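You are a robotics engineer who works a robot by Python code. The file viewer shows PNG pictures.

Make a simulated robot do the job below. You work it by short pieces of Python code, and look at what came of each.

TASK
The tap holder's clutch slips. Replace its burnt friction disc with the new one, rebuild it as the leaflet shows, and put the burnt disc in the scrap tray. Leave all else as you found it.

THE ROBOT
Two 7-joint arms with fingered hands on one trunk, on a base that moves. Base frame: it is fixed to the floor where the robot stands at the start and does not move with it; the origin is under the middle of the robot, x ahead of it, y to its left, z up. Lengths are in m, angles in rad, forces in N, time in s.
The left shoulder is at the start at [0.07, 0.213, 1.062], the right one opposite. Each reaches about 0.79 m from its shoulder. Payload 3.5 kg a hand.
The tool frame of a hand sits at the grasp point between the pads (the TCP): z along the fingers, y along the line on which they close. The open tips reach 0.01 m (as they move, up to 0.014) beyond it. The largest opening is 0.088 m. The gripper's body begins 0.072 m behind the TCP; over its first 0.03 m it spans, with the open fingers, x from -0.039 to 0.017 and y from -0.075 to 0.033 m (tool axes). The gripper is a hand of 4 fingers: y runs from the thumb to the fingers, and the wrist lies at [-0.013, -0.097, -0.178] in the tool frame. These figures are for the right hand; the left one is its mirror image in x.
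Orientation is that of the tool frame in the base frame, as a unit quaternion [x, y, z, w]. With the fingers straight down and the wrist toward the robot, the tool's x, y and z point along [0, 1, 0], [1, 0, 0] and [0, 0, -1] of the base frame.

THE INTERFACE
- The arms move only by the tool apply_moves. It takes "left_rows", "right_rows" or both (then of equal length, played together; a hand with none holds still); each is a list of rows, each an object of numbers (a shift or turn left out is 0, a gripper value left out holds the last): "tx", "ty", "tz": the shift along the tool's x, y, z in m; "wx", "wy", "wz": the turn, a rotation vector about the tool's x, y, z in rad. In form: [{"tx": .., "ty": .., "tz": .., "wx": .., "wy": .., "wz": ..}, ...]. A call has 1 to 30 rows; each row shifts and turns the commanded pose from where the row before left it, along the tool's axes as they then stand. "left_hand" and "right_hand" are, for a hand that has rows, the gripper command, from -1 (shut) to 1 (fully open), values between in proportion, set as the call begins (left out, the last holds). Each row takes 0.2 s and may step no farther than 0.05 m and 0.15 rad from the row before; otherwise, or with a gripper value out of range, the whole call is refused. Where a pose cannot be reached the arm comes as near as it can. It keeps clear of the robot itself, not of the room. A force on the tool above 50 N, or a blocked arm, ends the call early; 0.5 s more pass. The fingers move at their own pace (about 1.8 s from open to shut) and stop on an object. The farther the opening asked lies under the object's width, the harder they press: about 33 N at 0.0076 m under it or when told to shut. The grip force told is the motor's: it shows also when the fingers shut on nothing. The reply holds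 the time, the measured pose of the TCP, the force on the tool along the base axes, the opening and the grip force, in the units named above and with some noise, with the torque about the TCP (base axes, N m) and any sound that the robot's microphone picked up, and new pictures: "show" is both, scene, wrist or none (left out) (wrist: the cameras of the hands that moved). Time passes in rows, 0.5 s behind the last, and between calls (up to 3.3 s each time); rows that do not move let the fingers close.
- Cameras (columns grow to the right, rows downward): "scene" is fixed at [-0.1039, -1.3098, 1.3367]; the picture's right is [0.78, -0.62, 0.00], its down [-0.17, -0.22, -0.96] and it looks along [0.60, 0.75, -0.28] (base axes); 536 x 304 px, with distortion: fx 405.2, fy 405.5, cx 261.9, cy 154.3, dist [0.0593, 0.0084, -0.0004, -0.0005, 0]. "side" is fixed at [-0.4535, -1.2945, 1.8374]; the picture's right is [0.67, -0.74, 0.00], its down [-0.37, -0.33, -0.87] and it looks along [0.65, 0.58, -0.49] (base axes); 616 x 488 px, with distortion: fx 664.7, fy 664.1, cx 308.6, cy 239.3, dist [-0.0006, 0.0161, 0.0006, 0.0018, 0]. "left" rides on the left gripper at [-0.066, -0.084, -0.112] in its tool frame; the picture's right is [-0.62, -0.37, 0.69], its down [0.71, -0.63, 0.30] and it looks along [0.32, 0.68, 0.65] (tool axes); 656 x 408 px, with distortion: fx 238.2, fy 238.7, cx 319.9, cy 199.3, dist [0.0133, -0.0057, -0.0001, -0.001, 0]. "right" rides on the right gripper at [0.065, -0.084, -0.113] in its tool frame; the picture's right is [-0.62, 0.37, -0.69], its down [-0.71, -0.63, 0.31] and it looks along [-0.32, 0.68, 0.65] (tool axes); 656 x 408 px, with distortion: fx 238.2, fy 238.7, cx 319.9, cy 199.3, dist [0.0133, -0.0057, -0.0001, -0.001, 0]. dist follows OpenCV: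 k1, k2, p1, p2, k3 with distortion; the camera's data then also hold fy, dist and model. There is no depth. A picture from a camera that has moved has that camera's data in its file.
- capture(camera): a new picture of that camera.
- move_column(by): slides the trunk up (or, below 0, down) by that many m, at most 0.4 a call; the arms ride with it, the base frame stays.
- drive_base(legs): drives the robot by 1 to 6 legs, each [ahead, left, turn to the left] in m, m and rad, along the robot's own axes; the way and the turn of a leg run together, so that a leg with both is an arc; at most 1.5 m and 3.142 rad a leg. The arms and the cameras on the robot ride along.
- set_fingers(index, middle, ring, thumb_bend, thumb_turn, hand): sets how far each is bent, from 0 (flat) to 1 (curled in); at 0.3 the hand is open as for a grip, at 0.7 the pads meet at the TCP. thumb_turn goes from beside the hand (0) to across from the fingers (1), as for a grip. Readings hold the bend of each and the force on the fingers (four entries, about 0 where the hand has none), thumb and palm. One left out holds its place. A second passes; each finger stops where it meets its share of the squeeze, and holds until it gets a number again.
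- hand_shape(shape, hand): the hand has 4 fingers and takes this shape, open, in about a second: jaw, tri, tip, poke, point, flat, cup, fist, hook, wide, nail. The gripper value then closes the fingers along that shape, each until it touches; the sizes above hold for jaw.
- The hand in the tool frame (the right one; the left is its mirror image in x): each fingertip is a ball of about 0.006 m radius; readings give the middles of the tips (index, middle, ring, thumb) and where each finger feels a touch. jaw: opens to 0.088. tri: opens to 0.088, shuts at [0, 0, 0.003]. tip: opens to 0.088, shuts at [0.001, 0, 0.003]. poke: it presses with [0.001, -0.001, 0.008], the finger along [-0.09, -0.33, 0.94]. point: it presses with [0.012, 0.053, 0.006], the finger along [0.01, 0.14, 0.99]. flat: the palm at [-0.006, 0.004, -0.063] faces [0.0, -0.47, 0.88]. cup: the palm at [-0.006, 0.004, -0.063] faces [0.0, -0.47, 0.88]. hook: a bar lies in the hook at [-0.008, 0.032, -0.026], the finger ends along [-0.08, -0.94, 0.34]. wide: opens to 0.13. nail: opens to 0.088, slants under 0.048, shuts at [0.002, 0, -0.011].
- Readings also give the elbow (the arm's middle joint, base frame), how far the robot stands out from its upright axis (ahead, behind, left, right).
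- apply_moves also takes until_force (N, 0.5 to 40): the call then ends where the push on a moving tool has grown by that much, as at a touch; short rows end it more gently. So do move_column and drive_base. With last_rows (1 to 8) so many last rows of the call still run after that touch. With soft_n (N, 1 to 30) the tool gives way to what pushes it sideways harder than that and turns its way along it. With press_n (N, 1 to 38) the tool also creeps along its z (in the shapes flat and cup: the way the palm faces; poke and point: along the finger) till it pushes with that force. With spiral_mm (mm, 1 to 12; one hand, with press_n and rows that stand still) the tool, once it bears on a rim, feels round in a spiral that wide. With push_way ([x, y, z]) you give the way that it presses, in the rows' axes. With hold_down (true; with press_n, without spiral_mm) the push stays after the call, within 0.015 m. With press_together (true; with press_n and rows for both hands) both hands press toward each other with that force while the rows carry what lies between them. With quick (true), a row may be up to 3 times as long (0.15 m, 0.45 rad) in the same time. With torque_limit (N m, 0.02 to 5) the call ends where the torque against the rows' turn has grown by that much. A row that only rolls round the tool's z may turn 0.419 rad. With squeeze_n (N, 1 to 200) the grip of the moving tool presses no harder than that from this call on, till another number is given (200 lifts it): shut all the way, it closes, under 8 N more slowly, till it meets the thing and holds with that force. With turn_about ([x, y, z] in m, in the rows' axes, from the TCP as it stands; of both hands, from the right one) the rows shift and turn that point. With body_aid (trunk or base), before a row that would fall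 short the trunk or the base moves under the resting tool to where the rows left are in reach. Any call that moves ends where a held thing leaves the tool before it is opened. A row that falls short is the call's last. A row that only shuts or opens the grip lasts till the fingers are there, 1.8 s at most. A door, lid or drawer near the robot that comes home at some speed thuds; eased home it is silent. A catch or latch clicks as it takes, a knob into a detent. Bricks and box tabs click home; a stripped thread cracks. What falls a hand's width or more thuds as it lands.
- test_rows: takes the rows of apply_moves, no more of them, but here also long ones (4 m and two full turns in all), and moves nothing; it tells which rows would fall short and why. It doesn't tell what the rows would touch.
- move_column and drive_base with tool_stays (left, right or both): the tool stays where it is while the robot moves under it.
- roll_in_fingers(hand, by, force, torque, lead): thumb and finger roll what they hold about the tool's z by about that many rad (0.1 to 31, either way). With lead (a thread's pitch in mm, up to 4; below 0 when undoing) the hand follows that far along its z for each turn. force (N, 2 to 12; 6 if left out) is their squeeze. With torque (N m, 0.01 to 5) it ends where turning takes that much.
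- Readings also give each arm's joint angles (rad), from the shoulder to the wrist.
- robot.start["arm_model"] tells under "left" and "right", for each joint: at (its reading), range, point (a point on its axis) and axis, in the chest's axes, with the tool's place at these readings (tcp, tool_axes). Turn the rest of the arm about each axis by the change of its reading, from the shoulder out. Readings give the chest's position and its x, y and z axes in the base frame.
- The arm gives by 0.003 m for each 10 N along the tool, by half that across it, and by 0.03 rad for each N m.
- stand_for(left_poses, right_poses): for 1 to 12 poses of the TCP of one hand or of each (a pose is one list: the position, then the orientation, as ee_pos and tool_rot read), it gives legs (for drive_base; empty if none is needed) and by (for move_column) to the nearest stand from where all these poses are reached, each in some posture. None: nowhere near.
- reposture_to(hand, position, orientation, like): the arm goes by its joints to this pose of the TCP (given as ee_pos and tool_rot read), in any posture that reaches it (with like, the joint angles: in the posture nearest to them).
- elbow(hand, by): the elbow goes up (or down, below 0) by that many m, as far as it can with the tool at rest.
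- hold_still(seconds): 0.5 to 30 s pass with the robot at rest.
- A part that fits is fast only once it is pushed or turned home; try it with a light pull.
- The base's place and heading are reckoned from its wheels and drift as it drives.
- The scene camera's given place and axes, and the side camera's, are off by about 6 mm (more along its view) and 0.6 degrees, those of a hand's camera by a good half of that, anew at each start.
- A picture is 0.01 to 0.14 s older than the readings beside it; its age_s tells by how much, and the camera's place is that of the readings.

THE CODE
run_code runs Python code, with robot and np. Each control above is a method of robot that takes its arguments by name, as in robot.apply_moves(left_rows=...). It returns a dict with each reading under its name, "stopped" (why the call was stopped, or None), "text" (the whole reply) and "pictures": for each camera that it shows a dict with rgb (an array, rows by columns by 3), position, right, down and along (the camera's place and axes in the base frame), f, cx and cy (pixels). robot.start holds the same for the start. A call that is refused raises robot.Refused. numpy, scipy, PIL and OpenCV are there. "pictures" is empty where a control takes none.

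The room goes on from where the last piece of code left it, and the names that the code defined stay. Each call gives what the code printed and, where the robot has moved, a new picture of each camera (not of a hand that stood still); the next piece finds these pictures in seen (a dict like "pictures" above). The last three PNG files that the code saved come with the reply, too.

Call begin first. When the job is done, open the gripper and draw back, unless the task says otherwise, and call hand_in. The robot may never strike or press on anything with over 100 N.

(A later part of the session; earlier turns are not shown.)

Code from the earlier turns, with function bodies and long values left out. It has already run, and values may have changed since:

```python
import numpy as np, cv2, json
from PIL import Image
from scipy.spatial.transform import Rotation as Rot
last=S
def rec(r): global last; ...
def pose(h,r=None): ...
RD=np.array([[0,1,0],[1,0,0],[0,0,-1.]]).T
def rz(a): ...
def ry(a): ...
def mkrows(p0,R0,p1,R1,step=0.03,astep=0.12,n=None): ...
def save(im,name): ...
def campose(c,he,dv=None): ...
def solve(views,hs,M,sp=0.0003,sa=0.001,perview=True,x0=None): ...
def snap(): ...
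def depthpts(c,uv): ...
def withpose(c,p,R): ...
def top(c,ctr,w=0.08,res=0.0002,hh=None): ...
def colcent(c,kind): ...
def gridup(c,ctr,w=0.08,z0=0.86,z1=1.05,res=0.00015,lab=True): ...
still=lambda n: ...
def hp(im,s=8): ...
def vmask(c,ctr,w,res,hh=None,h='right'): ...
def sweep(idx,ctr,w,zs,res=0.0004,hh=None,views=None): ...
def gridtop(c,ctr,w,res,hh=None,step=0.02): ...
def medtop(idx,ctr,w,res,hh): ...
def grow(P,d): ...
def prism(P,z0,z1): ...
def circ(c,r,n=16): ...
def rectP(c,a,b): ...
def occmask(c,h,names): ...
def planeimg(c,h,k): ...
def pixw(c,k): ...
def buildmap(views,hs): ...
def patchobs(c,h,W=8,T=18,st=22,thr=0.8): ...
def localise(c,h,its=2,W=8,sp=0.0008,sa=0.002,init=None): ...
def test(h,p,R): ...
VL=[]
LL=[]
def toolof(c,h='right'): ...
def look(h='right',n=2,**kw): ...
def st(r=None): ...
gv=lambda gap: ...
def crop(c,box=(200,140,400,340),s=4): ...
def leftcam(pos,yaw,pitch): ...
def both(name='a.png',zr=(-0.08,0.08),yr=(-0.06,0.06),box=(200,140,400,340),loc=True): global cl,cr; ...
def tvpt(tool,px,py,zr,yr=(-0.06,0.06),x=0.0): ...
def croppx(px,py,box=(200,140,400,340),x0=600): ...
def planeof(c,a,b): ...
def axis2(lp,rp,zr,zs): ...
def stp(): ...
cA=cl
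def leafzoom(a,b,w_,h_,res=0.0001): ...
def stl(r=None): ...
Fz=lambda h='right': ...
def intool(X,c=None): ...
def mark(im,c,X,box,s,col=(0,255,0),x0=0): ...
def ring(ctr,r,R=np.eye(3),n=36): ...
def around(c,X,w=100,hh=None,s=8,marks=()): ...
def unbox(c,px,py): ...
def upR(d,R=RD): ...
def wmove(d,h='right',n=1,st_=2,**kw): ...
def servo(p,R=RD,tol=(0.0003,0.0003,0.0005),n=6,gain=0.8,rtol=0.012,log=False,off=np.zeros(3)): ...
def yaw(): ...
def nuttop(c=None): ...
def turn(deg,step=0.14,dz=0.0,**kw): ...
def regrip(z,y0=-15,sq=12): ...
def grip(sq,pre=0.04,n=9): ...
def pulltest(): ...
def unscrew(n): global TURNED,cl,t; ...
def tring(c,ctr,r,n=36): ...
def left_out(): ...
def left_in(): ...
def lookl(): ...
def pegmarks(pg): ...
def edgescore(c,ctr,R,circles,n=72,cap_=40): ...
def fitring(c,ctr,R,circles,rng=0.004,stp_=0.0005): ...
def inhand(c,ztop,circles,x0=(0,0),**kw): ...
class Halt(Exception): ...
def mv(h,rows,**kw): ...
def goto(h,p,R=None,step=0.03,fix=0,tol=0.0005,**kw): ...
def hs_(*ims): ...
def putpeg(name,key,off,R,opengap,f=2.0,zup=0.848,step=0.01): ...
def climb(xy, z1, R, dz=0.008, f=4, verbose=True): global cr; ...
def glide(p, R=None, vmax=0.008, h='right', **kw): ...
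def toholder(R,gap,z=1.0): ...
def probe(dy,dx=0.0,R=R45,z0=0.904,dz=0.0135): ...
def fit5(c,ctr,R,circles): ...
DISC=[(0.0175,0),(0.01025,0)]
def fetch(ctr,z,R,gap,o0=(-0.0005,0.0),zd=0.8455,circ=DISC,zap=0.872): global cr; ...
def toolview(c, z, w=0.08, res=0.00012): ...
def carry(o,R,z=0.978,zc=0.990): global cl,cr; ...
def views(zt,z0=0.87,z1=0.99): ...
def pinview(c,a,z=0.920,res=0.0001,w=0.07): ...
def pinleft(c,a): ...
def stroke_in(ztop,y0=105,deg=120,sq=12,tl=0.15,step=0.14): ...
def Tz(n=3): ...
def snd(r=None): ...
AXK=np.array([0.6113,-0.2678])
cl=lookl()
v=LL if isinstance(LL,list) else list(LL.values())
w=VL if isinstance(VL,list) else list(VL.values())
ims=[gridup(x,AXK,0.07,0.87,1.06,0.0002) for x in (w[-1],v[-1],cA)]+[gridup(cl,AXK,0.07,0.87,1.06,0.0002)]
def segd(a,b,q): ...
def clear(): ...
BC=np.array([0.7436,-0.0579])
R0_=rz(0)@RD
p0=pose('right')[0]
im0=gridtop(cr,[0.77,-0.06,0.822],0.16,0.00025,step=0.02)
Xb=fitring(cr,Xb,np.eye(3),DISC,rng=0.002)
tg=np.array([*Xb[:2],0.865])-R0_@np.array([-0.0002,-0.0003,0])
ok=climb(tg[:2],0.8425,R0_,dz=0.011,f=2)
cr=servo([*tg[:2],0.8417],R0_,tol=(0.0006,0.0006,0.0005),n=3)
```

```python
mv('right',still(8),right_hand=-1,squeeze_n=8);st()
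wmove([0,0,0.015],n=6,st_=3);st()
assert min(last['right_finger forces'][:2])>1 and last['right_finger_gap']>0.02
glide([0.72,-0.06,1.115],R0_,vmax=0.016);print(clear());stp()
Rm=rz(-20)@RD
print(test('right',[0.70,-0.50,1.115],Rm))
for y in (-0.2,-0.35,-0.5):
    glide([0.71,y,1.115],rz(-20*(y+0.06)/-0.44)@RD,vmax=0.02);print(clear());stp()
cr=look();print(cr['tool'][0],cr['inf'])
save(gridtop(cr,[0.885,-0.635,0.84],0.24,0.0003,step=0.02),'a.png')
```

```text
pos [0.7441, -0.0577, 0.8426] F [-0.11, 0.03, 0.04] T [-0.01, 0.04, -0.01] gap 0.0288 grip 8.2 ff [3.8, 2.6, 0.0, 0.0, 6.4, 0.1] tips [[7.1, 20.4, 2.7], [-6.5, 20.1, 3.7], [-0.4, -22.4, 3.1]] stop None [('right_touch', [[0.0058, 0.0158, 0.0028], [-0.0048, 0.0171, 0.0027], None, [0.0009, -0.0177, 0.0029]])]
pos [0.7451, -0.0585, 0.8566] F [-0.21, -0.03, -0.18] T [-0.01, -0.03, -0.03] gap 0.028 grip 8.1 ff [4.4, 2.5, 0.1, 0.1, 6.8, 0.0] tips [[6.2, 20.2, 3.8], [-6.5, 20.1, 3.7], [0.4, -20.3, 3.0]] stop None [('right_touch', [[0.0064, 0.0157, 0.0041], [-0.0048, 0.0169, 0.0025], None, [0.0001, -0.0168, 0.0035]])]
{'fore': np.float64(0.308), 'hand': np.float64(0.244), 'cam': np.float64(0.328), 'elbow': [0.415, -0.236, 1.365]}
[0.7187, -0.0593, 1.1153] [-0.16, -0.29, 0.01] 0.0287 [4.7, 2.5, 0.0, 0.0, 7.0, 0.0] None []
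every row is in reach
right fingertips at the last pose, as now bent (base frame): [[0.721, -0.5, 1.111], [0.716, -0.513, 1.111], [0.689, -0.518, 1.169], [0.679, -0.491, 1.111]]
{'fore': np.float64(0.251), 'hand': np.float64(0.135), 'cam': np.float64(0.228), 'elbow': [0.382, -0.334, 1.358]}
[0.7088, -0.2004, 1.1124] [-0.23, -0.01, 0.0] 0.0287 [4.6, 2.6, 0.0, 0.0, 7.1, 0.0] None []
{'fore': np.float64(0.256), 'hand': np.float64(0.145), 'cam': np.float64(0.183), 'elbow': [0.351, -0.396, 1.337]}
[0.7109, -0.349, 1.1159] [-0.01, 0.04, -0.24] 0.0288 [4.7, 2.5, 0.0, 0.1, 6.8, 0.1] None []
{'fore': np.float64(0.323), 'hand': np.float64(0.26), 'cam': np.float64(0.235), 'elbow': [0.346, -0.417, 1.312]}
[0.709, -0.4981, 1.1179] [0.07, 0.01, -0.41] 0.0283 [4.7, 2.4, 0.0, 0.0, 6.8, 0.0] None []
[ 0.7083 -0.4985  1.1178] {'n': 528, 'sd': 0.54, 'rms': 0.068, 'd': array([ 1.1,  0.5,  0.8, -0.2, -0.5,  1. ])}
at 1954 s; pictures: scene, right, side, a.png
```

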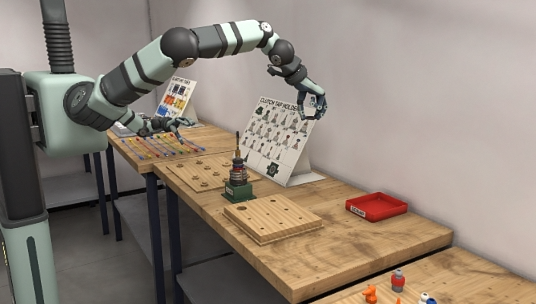

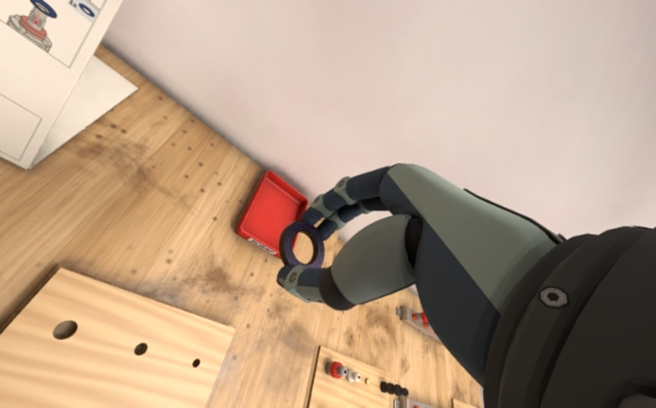

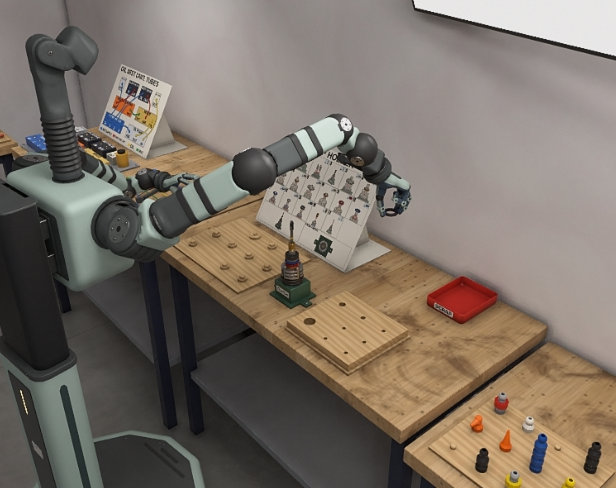

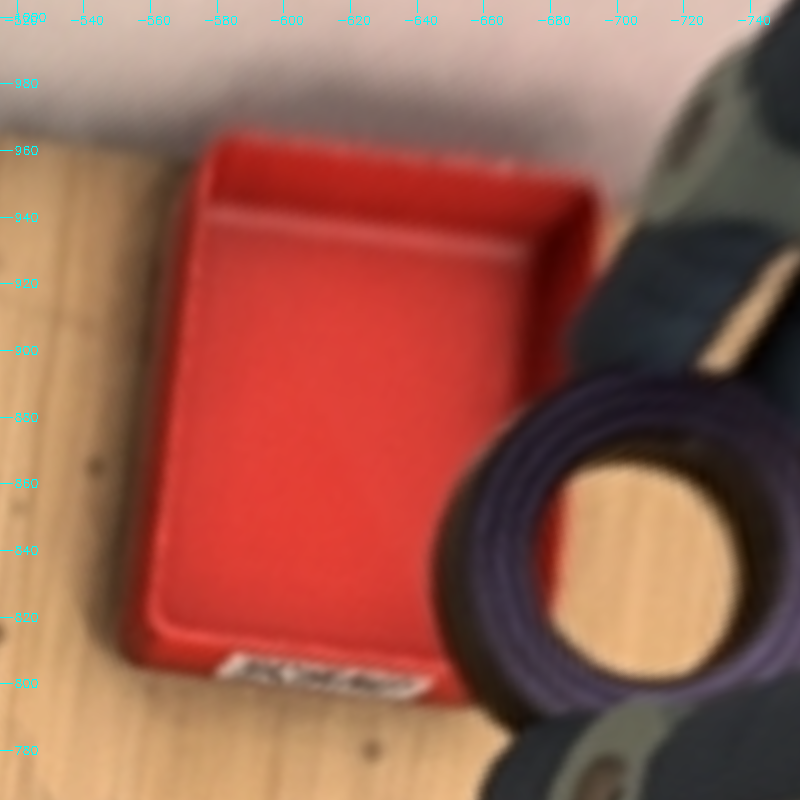

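```python
S=robot.start
print(S['left_ee_pos'],S['left_tool_rot'],S['right_ee_pos'],S['right_tool_rot'],S['chest position'],S['stands out'],S['left_joint angles'],S['right_joint angles'])
def q(R): return Rot.from_matrix(R).as_quat().tolist()
for yw,pt in ((-15,0),(-15,15),(-20,25),(-30,30)):
    R=rz(yw)@ry(-pt)@RD
    r=robot.stand_for(right_poses=[[0.86,-0.622,0.84]+q(R),[0.86,-0.622,0.92]+q(R)])
    print(yw,pt,R[:,2].round(2),r['text'] if isinstance(r,dict) else r)
```

```text
[0.52, 0.0904, 1.1097] [0.707, 0.707, 0.0, -0.001] [0.4208, -0.3955, 1.0967] [0.707, 0.707, -0.001, 0.0] [0.0035, -0.0013, 1.0614] [0.583, 0.265, 0.288, 0.45] [2.889, 0.098, 0.59, 1.676, 0.621, -0.583, -0.047] [2.964, -0.079, -0.977, 1.89, -0.852, -0.555, -0.22]
-15 0 [ 0.  0. -1.] legs: [[0.15, -0.225, 0.0]]
by: 0.0
-15 15 [ 0.25 -0.07 -0.97] legs: [[0.15, -0.15, 0.0]]
by: 0.0
-20 25 [ 0.4  -0.14 -0.91] legs: [[0.15, -0.15, 0.0]]
by: 0.0
-30 30 [ 0.43 -0.25 -0.87] legs: [[0.15, -0.15, 0.0]]
by: 0.0
at 1954 s; pictures: scene, side
```

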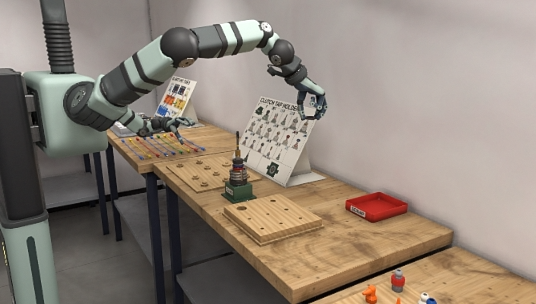

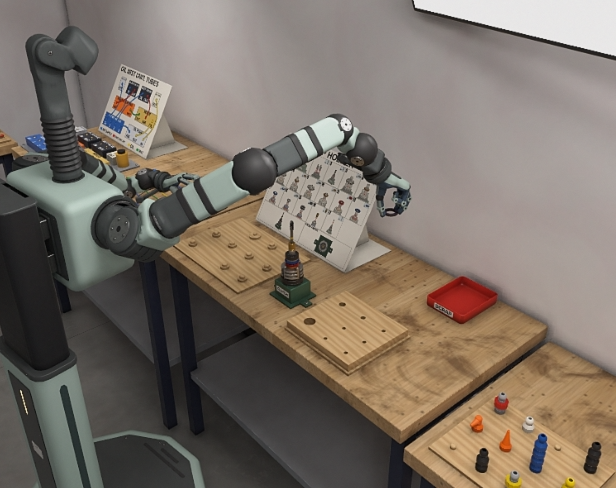

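```python
def test2(h,p,R):
    p0,R0=pose(h);return robot.test_rows(**{h+'_rows':mkrows(p0,R0,np.array(p,float),R,0.05,0.15)[:30]})['text'].split('\n')[0:2]
for dy,dz,yw,pt,x in ((0.3,0.1,-10,0,0.85),(0.3,0.1,-10,12,0.85),(0.3,0.1,-10,20,0.85),(0.3,0.0,-10,20,0.85),(0.38,0.1,0,10,0.85),(0.38,0.15,0,0,0.85),(0.38,0.1,0,20,0.87)):
    R=rz(yw)@ry(-pt)@RD
    print(dy,dz,yw,pt,x,test2('right',[x,-0.622+dy,0.84+dz],R))
print(last['stands out'],last['robot x, y, heading'],last['chest position'])
```

```text
0.3 0.1 -10 0 0.85 ['every row is in reach', 'right fingertips at the last pose, as now bent (base frame): [[0.872, -0.32, 0.935], [0.869, -0.334, 0.935], [0.843, -0.344, 0.993], [0.829, -0.32, 0.935]]']
0.3 0.1 -10 12 0.85 ['every row is in reach', 'right fingertips at the last pose, as now bent (base frame): [[0.872, -0.32, 0.939], [0.869, -0.334, 0.939], [0.832, -0.342, 0.991], [0.83, -0.32, 0.93]]']
0.3 0.1 -10 20 0.85 ['every row is in reach', 'right fingertips at the last pose, as now bent (base frame): [[0.872, -0.32, 0.942], [0.869, -0.334, 0.942], [0.825, -0.34, 0.988], [0.831, -0.32, 0.928]]']
0.3 0.0 -10 20 0.85 ['every row is in reach', 'right fingertips at the last pose, as now bent (base frame): [[0.872, -0.32, 0.842], [0.869, -0.334, 0.842], [0.825, -0.34, 0.888], [0.832, -0.32, 0.828]]']
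0.38 0.1 0 10 0.85 ['every row is in reach', 'right fingertips at the last pose, as now bent (base frame): [[0.871, -0.237, 0.939], [0.871, -0.251, 0.939], [0.837, -0.265, 0.992], [0.83, -0.244, 0.931]]']
0.38 0.15 0 0 0.85 ['every row is in reach', 'right fingertips at the last pose, as now bent (base frame): [[0.871, -0.237, 0.985], [0.871, -0.251, 0.985], [0.847, -0.265, 1.043], [0.829, -0.244, 0.985]]']
0.38 0.1 0 20 0.87 ['every row is in reach', 'right fingertips at the last pose, as now bent (base frame): [[0.891, -0.237, 0.942], [0.891, -0.251, 0.942], [0.848, -0.265, 0.988], [0.851, -0.244, 0.928]]']
[0.626, 0.265, 0.493, 0.543] [0.1298, 0.0018, -0.001] [0.1348, 0.0002, 1.1587]
at 1954 s; pictures: scene, side
```

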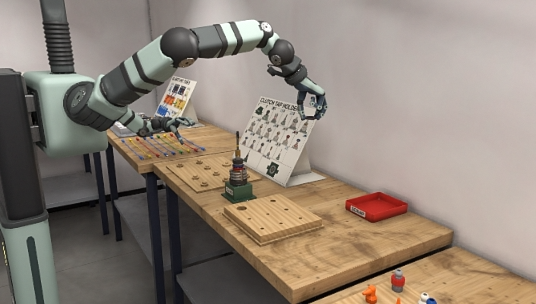

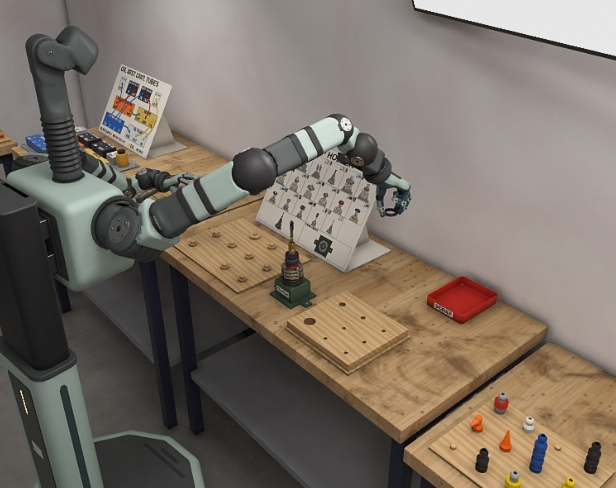

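```python
for dy,dz,yw,pt,x in ((0.25,0.08,-15,0,0.855),(0.25,0.08,-15,8,0.855),(0.25,0.0,-15,8,0.855),(0.25,0.0,-15,0,0.855)):
    R=rz(yw)@ry(-pt)@RD
    print(dy,dz,yw,pt,x,test2('right',[x,-0.622+dy,0.835+dz],R)[0])
pl,Rl=pose('left')
print(test2('left',[0.56,0.22,1.14],Rl)[0])
goto('left',[pl[0],pl[1],1.05],Rl,step=0.025)
goto('left',[0.56,0.22,1.14],Rl,step=0.025);print(last['left_elbow'],last['stands out'])
glide([0.68,-0.40,1.12],None,vmax=0.015);print(clear());stp()
```

```text
0.25 0.08 -15 0 0.855 every row is in reach
0.25 0.08 -15 8 0.855 every row is in reach
0.25 0.0 -15 8 0.855 every row is in reach
0.25 0.0 -15 0 0.855 right hand would fall short: row 7 (row 7: the arm is stretched; short by 0.006 m and 0.0 rad; the last pose is in reach with the trunk moved by -0.05 m; with body_aid the robot looks for a place from which the rows are in reach)
every row is in reach
[0.2556, 0.5014, 1.2014] [0.626, 0.265, 0.568, 0.543]
{'fore': np.float64(0.274), 'hand': np.float64(0.165), 'cam': np.float64(0.188), 'elbow': [0.32, -0.423, 1.334]}
[0.6781, -0.4017, 1.1174] [0.41, 0.27, -0.53] 0.03 [3.2, 2.0, 0.0, 0.0, 5.1, 0.0] None []
at 1961 s; pictures: scene, right, left, side
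```

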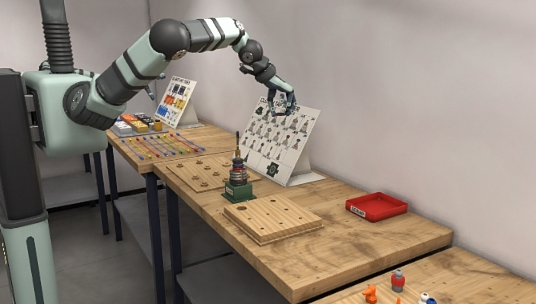

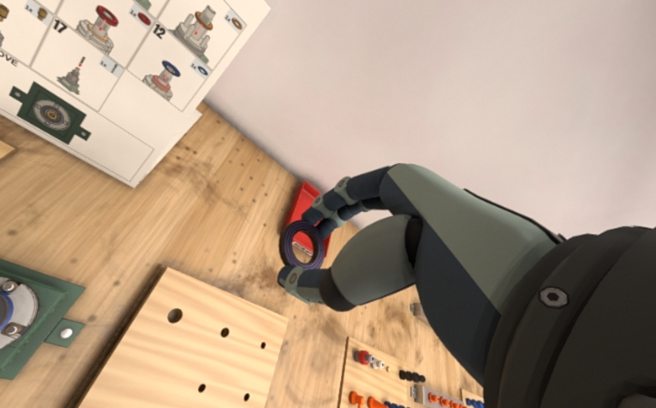

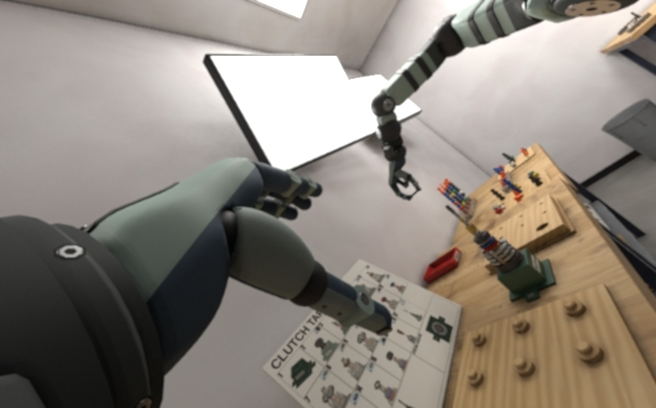

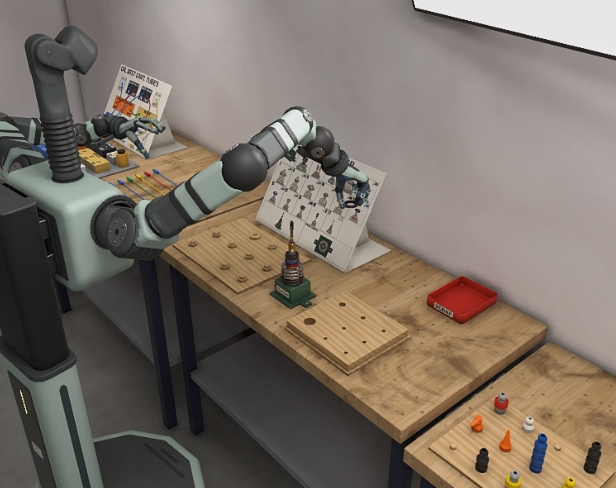

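```python
r=rec(robot.drive_base(legs=[[-0.003,-0.13,0.0]]));print(r['stopped'],r['robot x, y, heading'],snd(r));stp()
```

```text
None [0.1299, -0.1291, -0.006] []
[0.6736, -0.5355, 1.1163] [0.4, -0.2, -0.9] 0.0268 [3.3, 1.8, 0.1, 0.0, 5.0, 0.0] None []
at 1963 s; pictures: scene, right, left, side
```

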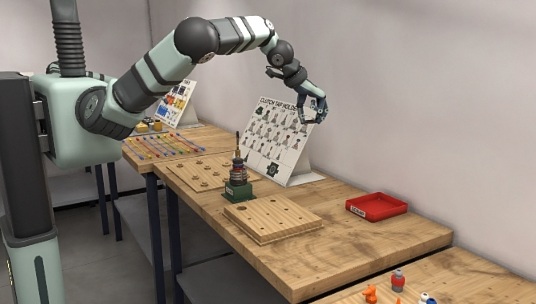

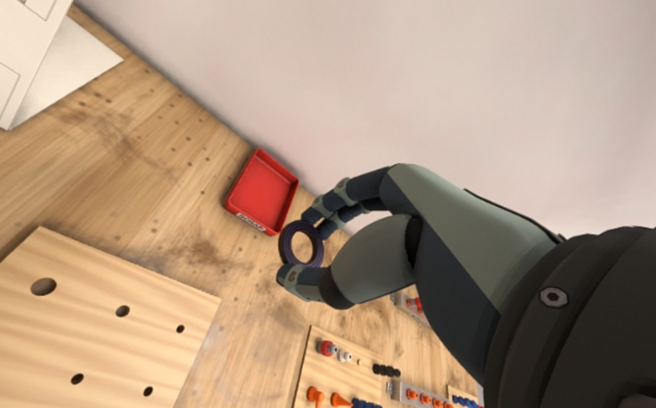

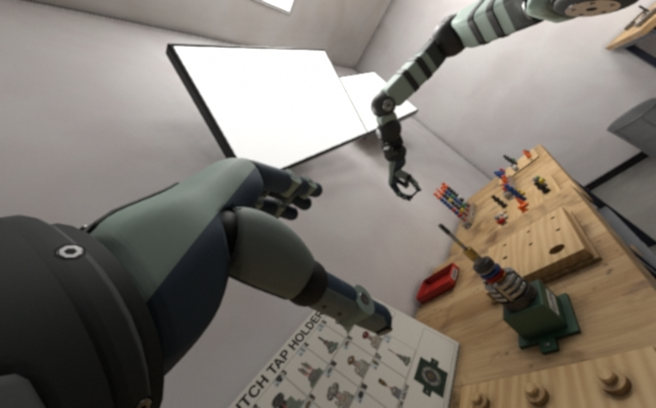

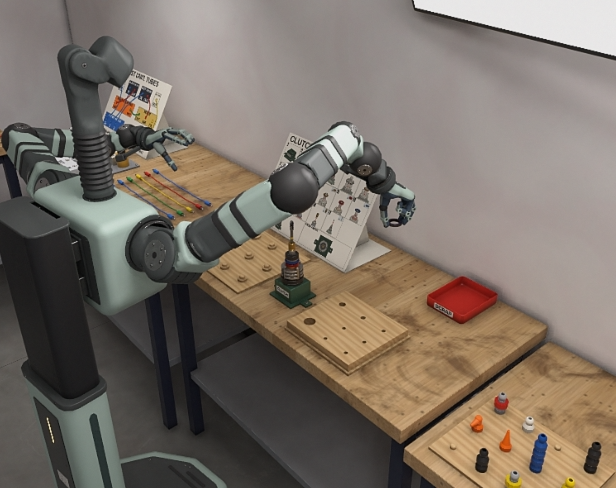

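```python
mv('right',still(2),right_hand=-1,squeeze_n=8)
r=rec(robot.drive_base(legs=[[-0.003,-0.12,0.0]]));print(r['stopped'],r['robot x, y, heading'],snd(r));stp()
assert not r['stopped']
r=rec(robot.move_column(by=-0.07));print(r['stopped'],last['left_ee_pos'],last['left_elbow'],last['chest position']);stp()
RY=rz(-15)@ry(-4)@RD
print(test2('right',[0.858,-0.622,0.84],RY)[0])
glide([0.80,-0.625,0.95],RY,vmax=0.014);stp();print(clear())
try:
    cr=look();print(cr['tool'][0],cr['inf'])
except Exception as e:
    print('loc fail',e);cr=robot.capture(camera='right')['pictures']['right']
save(gridtop(cr,[0.88,-0.628,0.842],0.22,0.0003,step=0.02),'a.png')
```

```text
None [0.121, -0.2475, -0.007] []
[0.6688, -0.6551, 1.1177] [-0.3, 0.7, 1.1] 0.0279 [3.2, 2.0, 0.0, 0.0, 5.1, 0.0] None []
None [0.5511, -0.0302, 1.0717] [0.2479, 0.2524, 1.1297] [0.125, -0.2488, 1.0879]
[0.6686, -0.6525, 1.0478] [-1.0, 0.7, 0.6] 0.028 [3.2, 2.1, 0.0, 0.0, 5.1, 0.1] None []
every row is in reach
[0.8001, -0.6267, 0.9494] [0.18, -0.35, 0.12] 0.0299 [3.3, 1.7, 0.1, 0.0, 5.1, 0.0] None []
{'fore': np.float64(0.356), 'hand': np.float64(0.36), 'cam': np.float64(0.297), 'elbow': [0.422, -0.613, 1.208]}
[ 0.8025 -0.6239  0.9496] {'n': 156, 'sd': 0.61, 'rms': 0.11, 'd': array([1.2, 2.7, 0.1, 2. , 0.2, 2.3])}
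at 1970 s; pictures: scene, right, left, side, a.png
```

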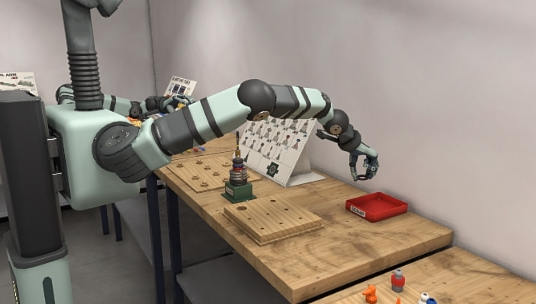

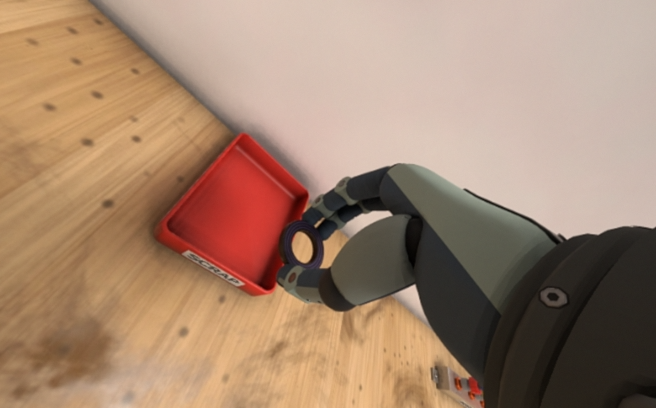

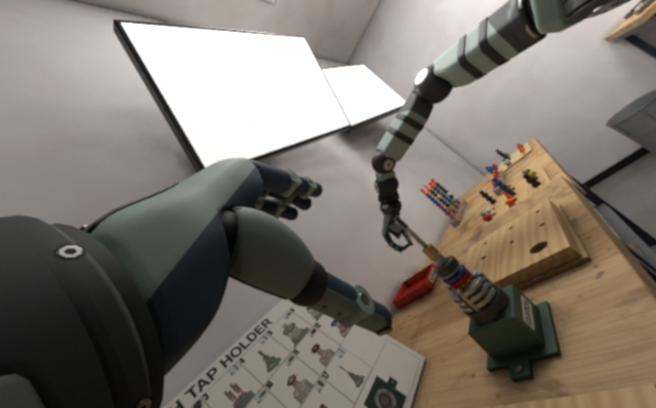

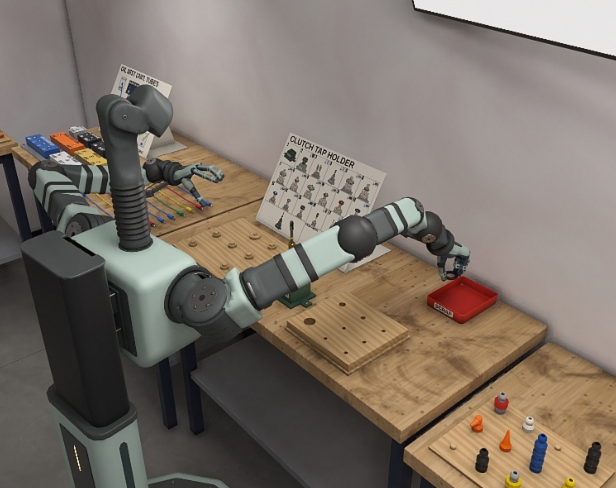

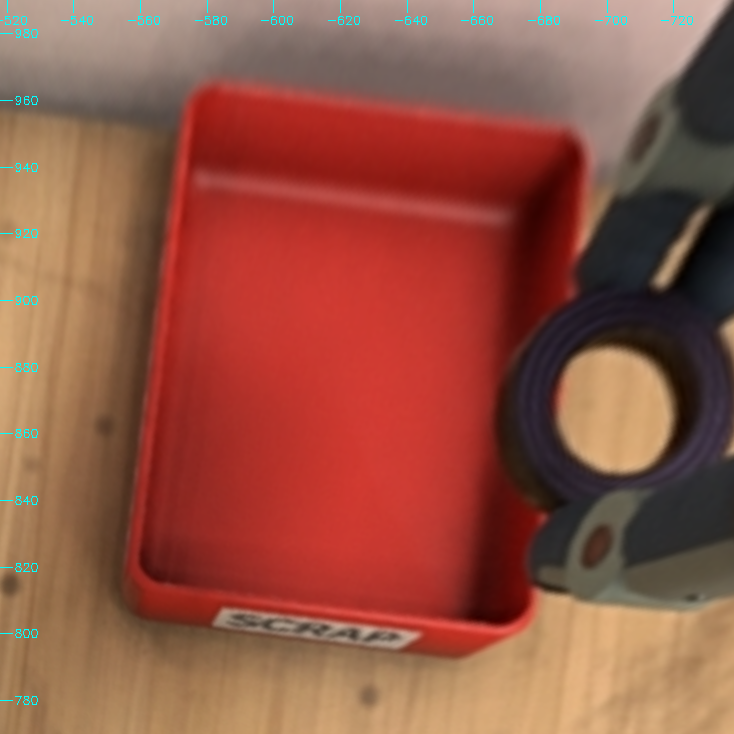

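```python
print(test2('right',[0.864,-0.626,0.832],RY)[0])
glide([0.864,-0.626,0.89],RY,vmax=0.008,until_force=3);stp()
glide([0.864,-0.626,0.845],RY,vmax=0.005,until_force=2);stp()
r=wmove([0,0,-0.016],n=16,st_=2,until_force=1.5);st()
if r['stopped']: wmove([0,0,0.0008],st_=2)
mv('right',still(6),right_hand=gv(0.048));st();print(snd())
wmove([0,0,0.07],n=7);print(snd())
goto('right',[0.80,-0.625,0.95],RY,step=0.02)
cr=look();print(cr['tool'][0],cr['inf'])
save(gridtop(cr,[0.88,-0.628,0.828],0.22,0.0003,step=0.02),'a.png')
```

```text
every row is in reach
[0.8647, -0.6254, 0.8904] [-0.05, 0.07, -0.13] 0.0305 [2.8, 1.9, 0.1, 0.1, 4.5, 0.0] None []
[0.8644, -0.6258, 0.8431] [0.07, -0.17, 0.15] 0.03 [2.8, 1.6, 0.0, 0.0, 4.6, 0.0] None []
  (touch stop: stopped in row 1)
pos [0.8629, -0.6272, 0.8357] F [-0.4, 0.3, -0.6] T [0.0, 0.0, 0.0] gap 0.0307 grip 6.9 ff [3.3, 2.8, 0.0, 0.0, 6.3, 0.1] tips [[7.2, 19.5, 2.7], [-7.1, 19.3, 2.0], [-0.8, -22.0, 2.4]] stop stopped in row 12 (right hand): the force on the tool changed by as much as was asked; the commanded pose now lies on the row's line, as far along as the tool got [('right_touch', [[0.0076, 0.0154, 0.0024], [-0.0052, 0.0165, 0.0024], None, [0.0007, -0.0178, 0.0031]])]
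pos [0.862, -0.6269, 0.836] F [0.01, 0.0, 0.18] T [0.0, -0.03, -0.02] gap 0.0478 grip 0.0 ff [0.0, 0.0, 0.0, 0.0, 0.0, 0.0] tips [[6.8, 30.0, 2.7], [-6.9, 30.5, 2.9], [-0.1, -30.7, 2.1]] stop None []
[]
[]
[ 0.8034 -0.6271  0.9481] {'n': 0, 'sd': 9, 'rms': 9, 'd': array([0., 0., 0.])}
at 1989 s; pictures: scene, right, side, a.png
```

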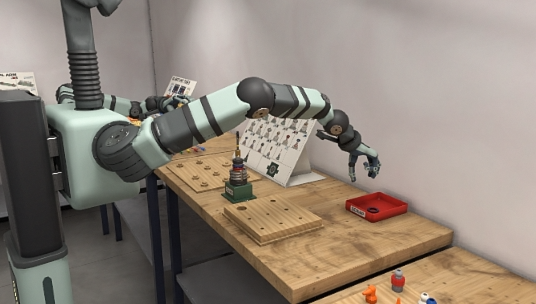

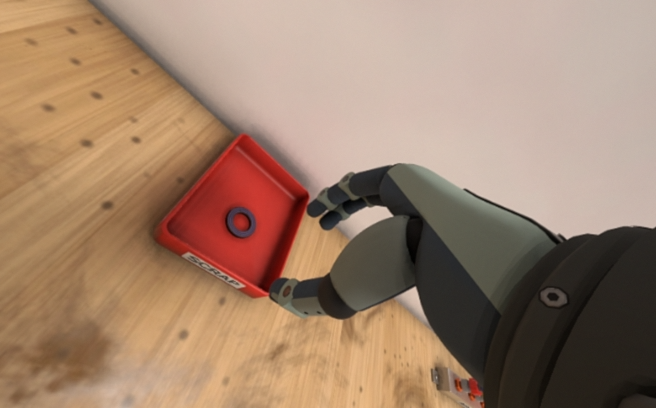

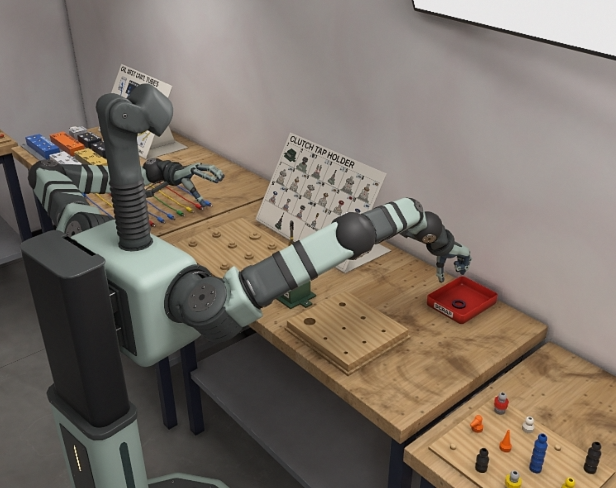

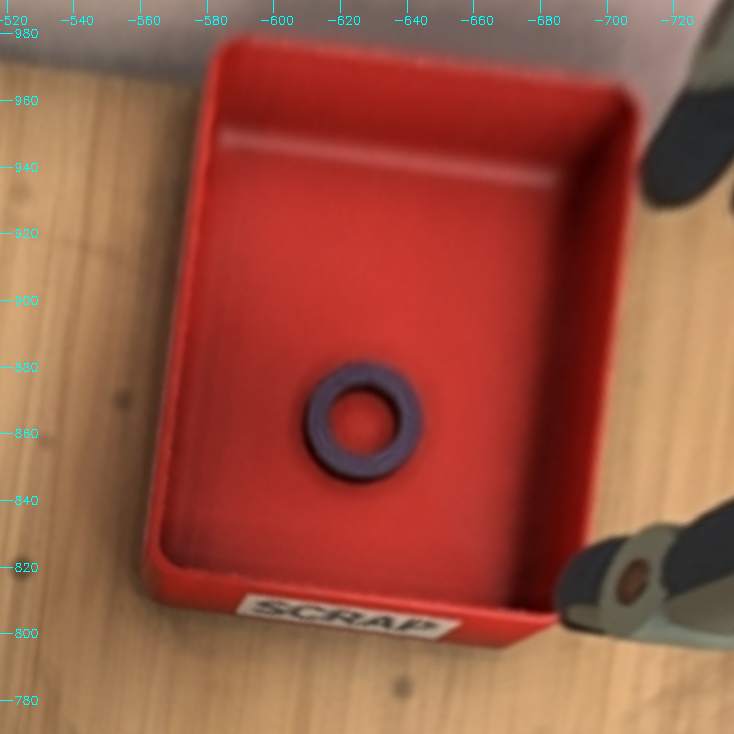

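```python
goto('right',[0.72,-0.63,1.05],RY,step=0.02,right_hand=1.0)
goto('right',[0.56,-0.62,1.10],rz(-10)@RD,step=0.02)
rec(robot.hand_shape(shape='jaw',hand='right'))
cl=lookl();print(cl['inf'],cl['position'])
r=rec(robot.move_column(by=0.07))
r=rec(robot.drive_base(legs=[[-0.15,0.0,0.0]]));print(r['stopped'],r['robot x, y, heading'],r['left_ee_pos'],r['right_ee_pos'],r['left_finger_gap'],r['right_finger_gap'])
rec(robot.hold_still(seconds=2))
sd=robot.capture(camera='side')['pictures']['side']['rgb'];s0=robot.start['pictures']['side']['rgb']
box=(160,110,520,400)
f=lambda im:np.array(Image.fromarray(im).crop(box).resize((720,580),Image.LANCZOS))
save(hs_(f(s0),f(sd)),'a.png')
box=(262,210,322,315)
g=lambda im:np.array(Image.fromarray(im).crop(box).resize((420,735),Image.LANCZOS))
save(hs_(g(s0),g(sd),gridup(cl,AXK,0.09,0.87,1.06,0.00026)),'b.png')
```

```text
{'n': 618, 'sd': 0.55, 'rms': 0.147, 'd': array([1.5, 2.9, 0.7, 2.1, 2.6, 1.7])} [0.4605 0.0986 1.0619]
None [-0.0292, -0.2448, -0.006] [0.3984, -0.0291, 1.1419] [0.4063, -0.6201, 1.1709] 0.0879 0.0872
at 2000 s; pictures: scene, right, left, side, a.png, b.png
```

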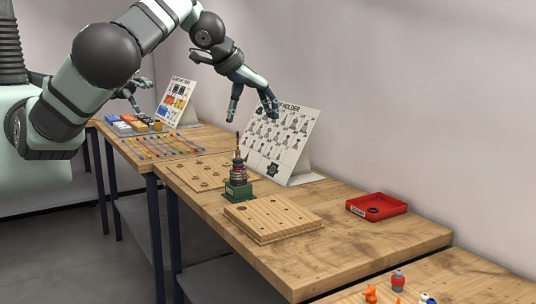

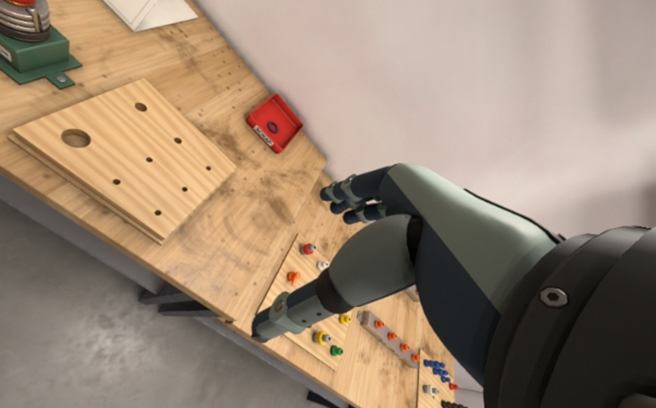

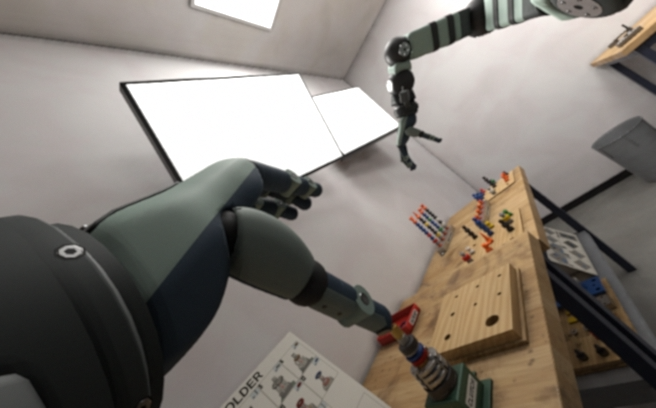

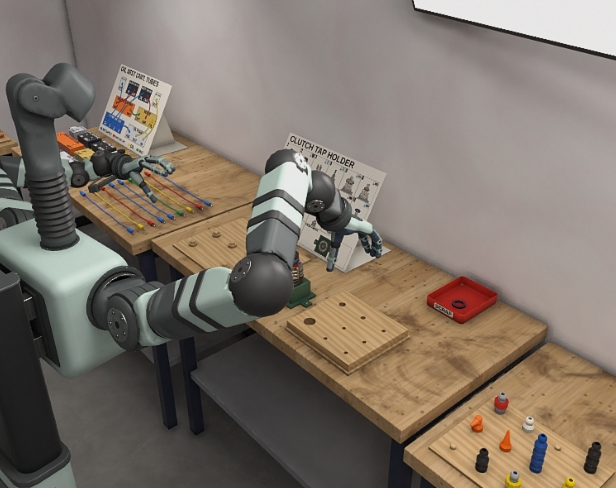

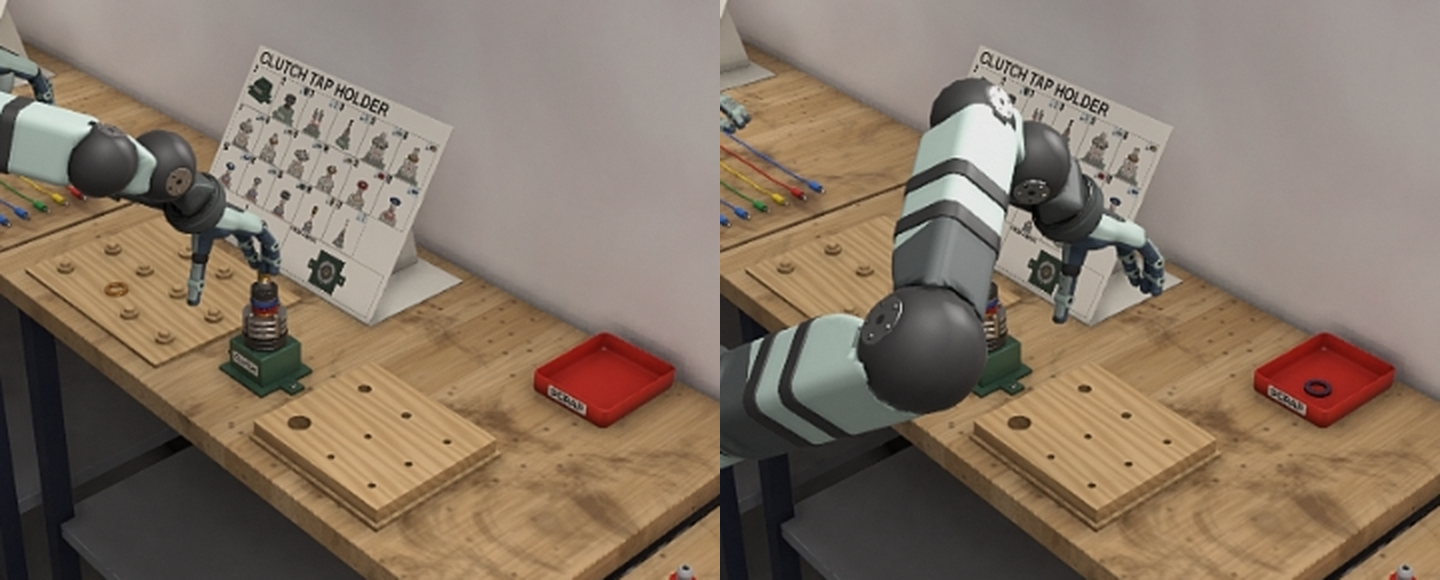

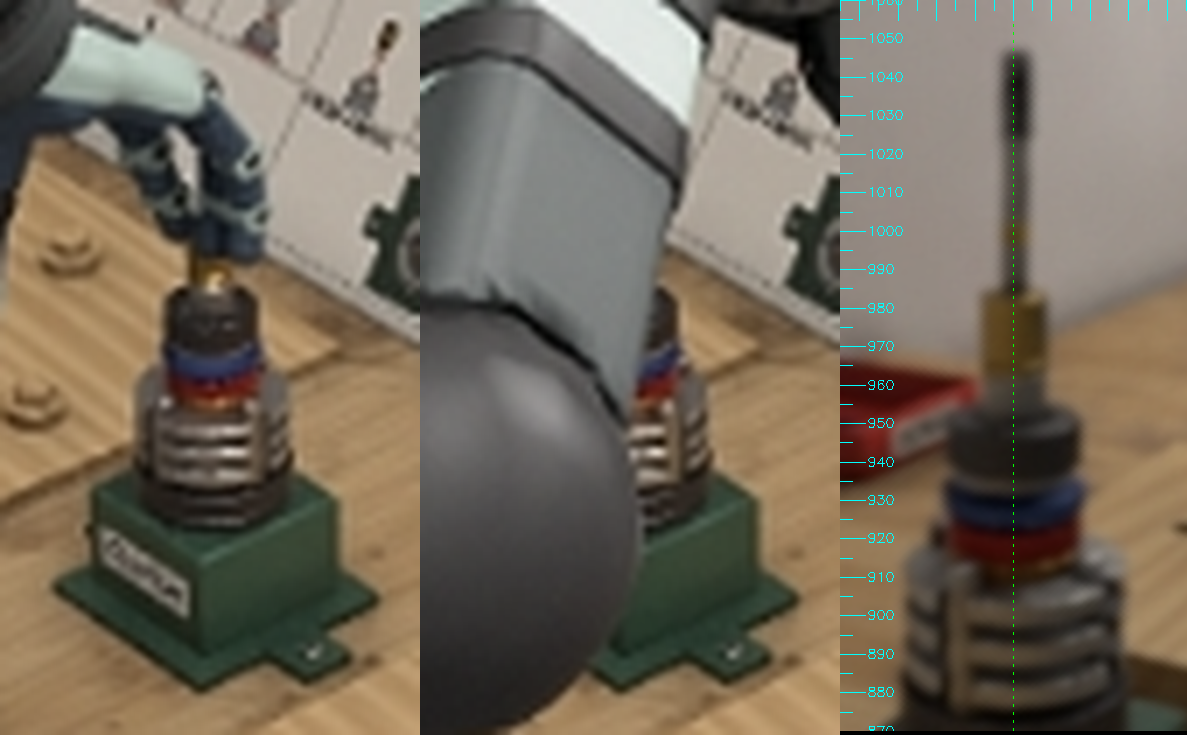

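Request:
hand_in()

```text
Handed in.
```

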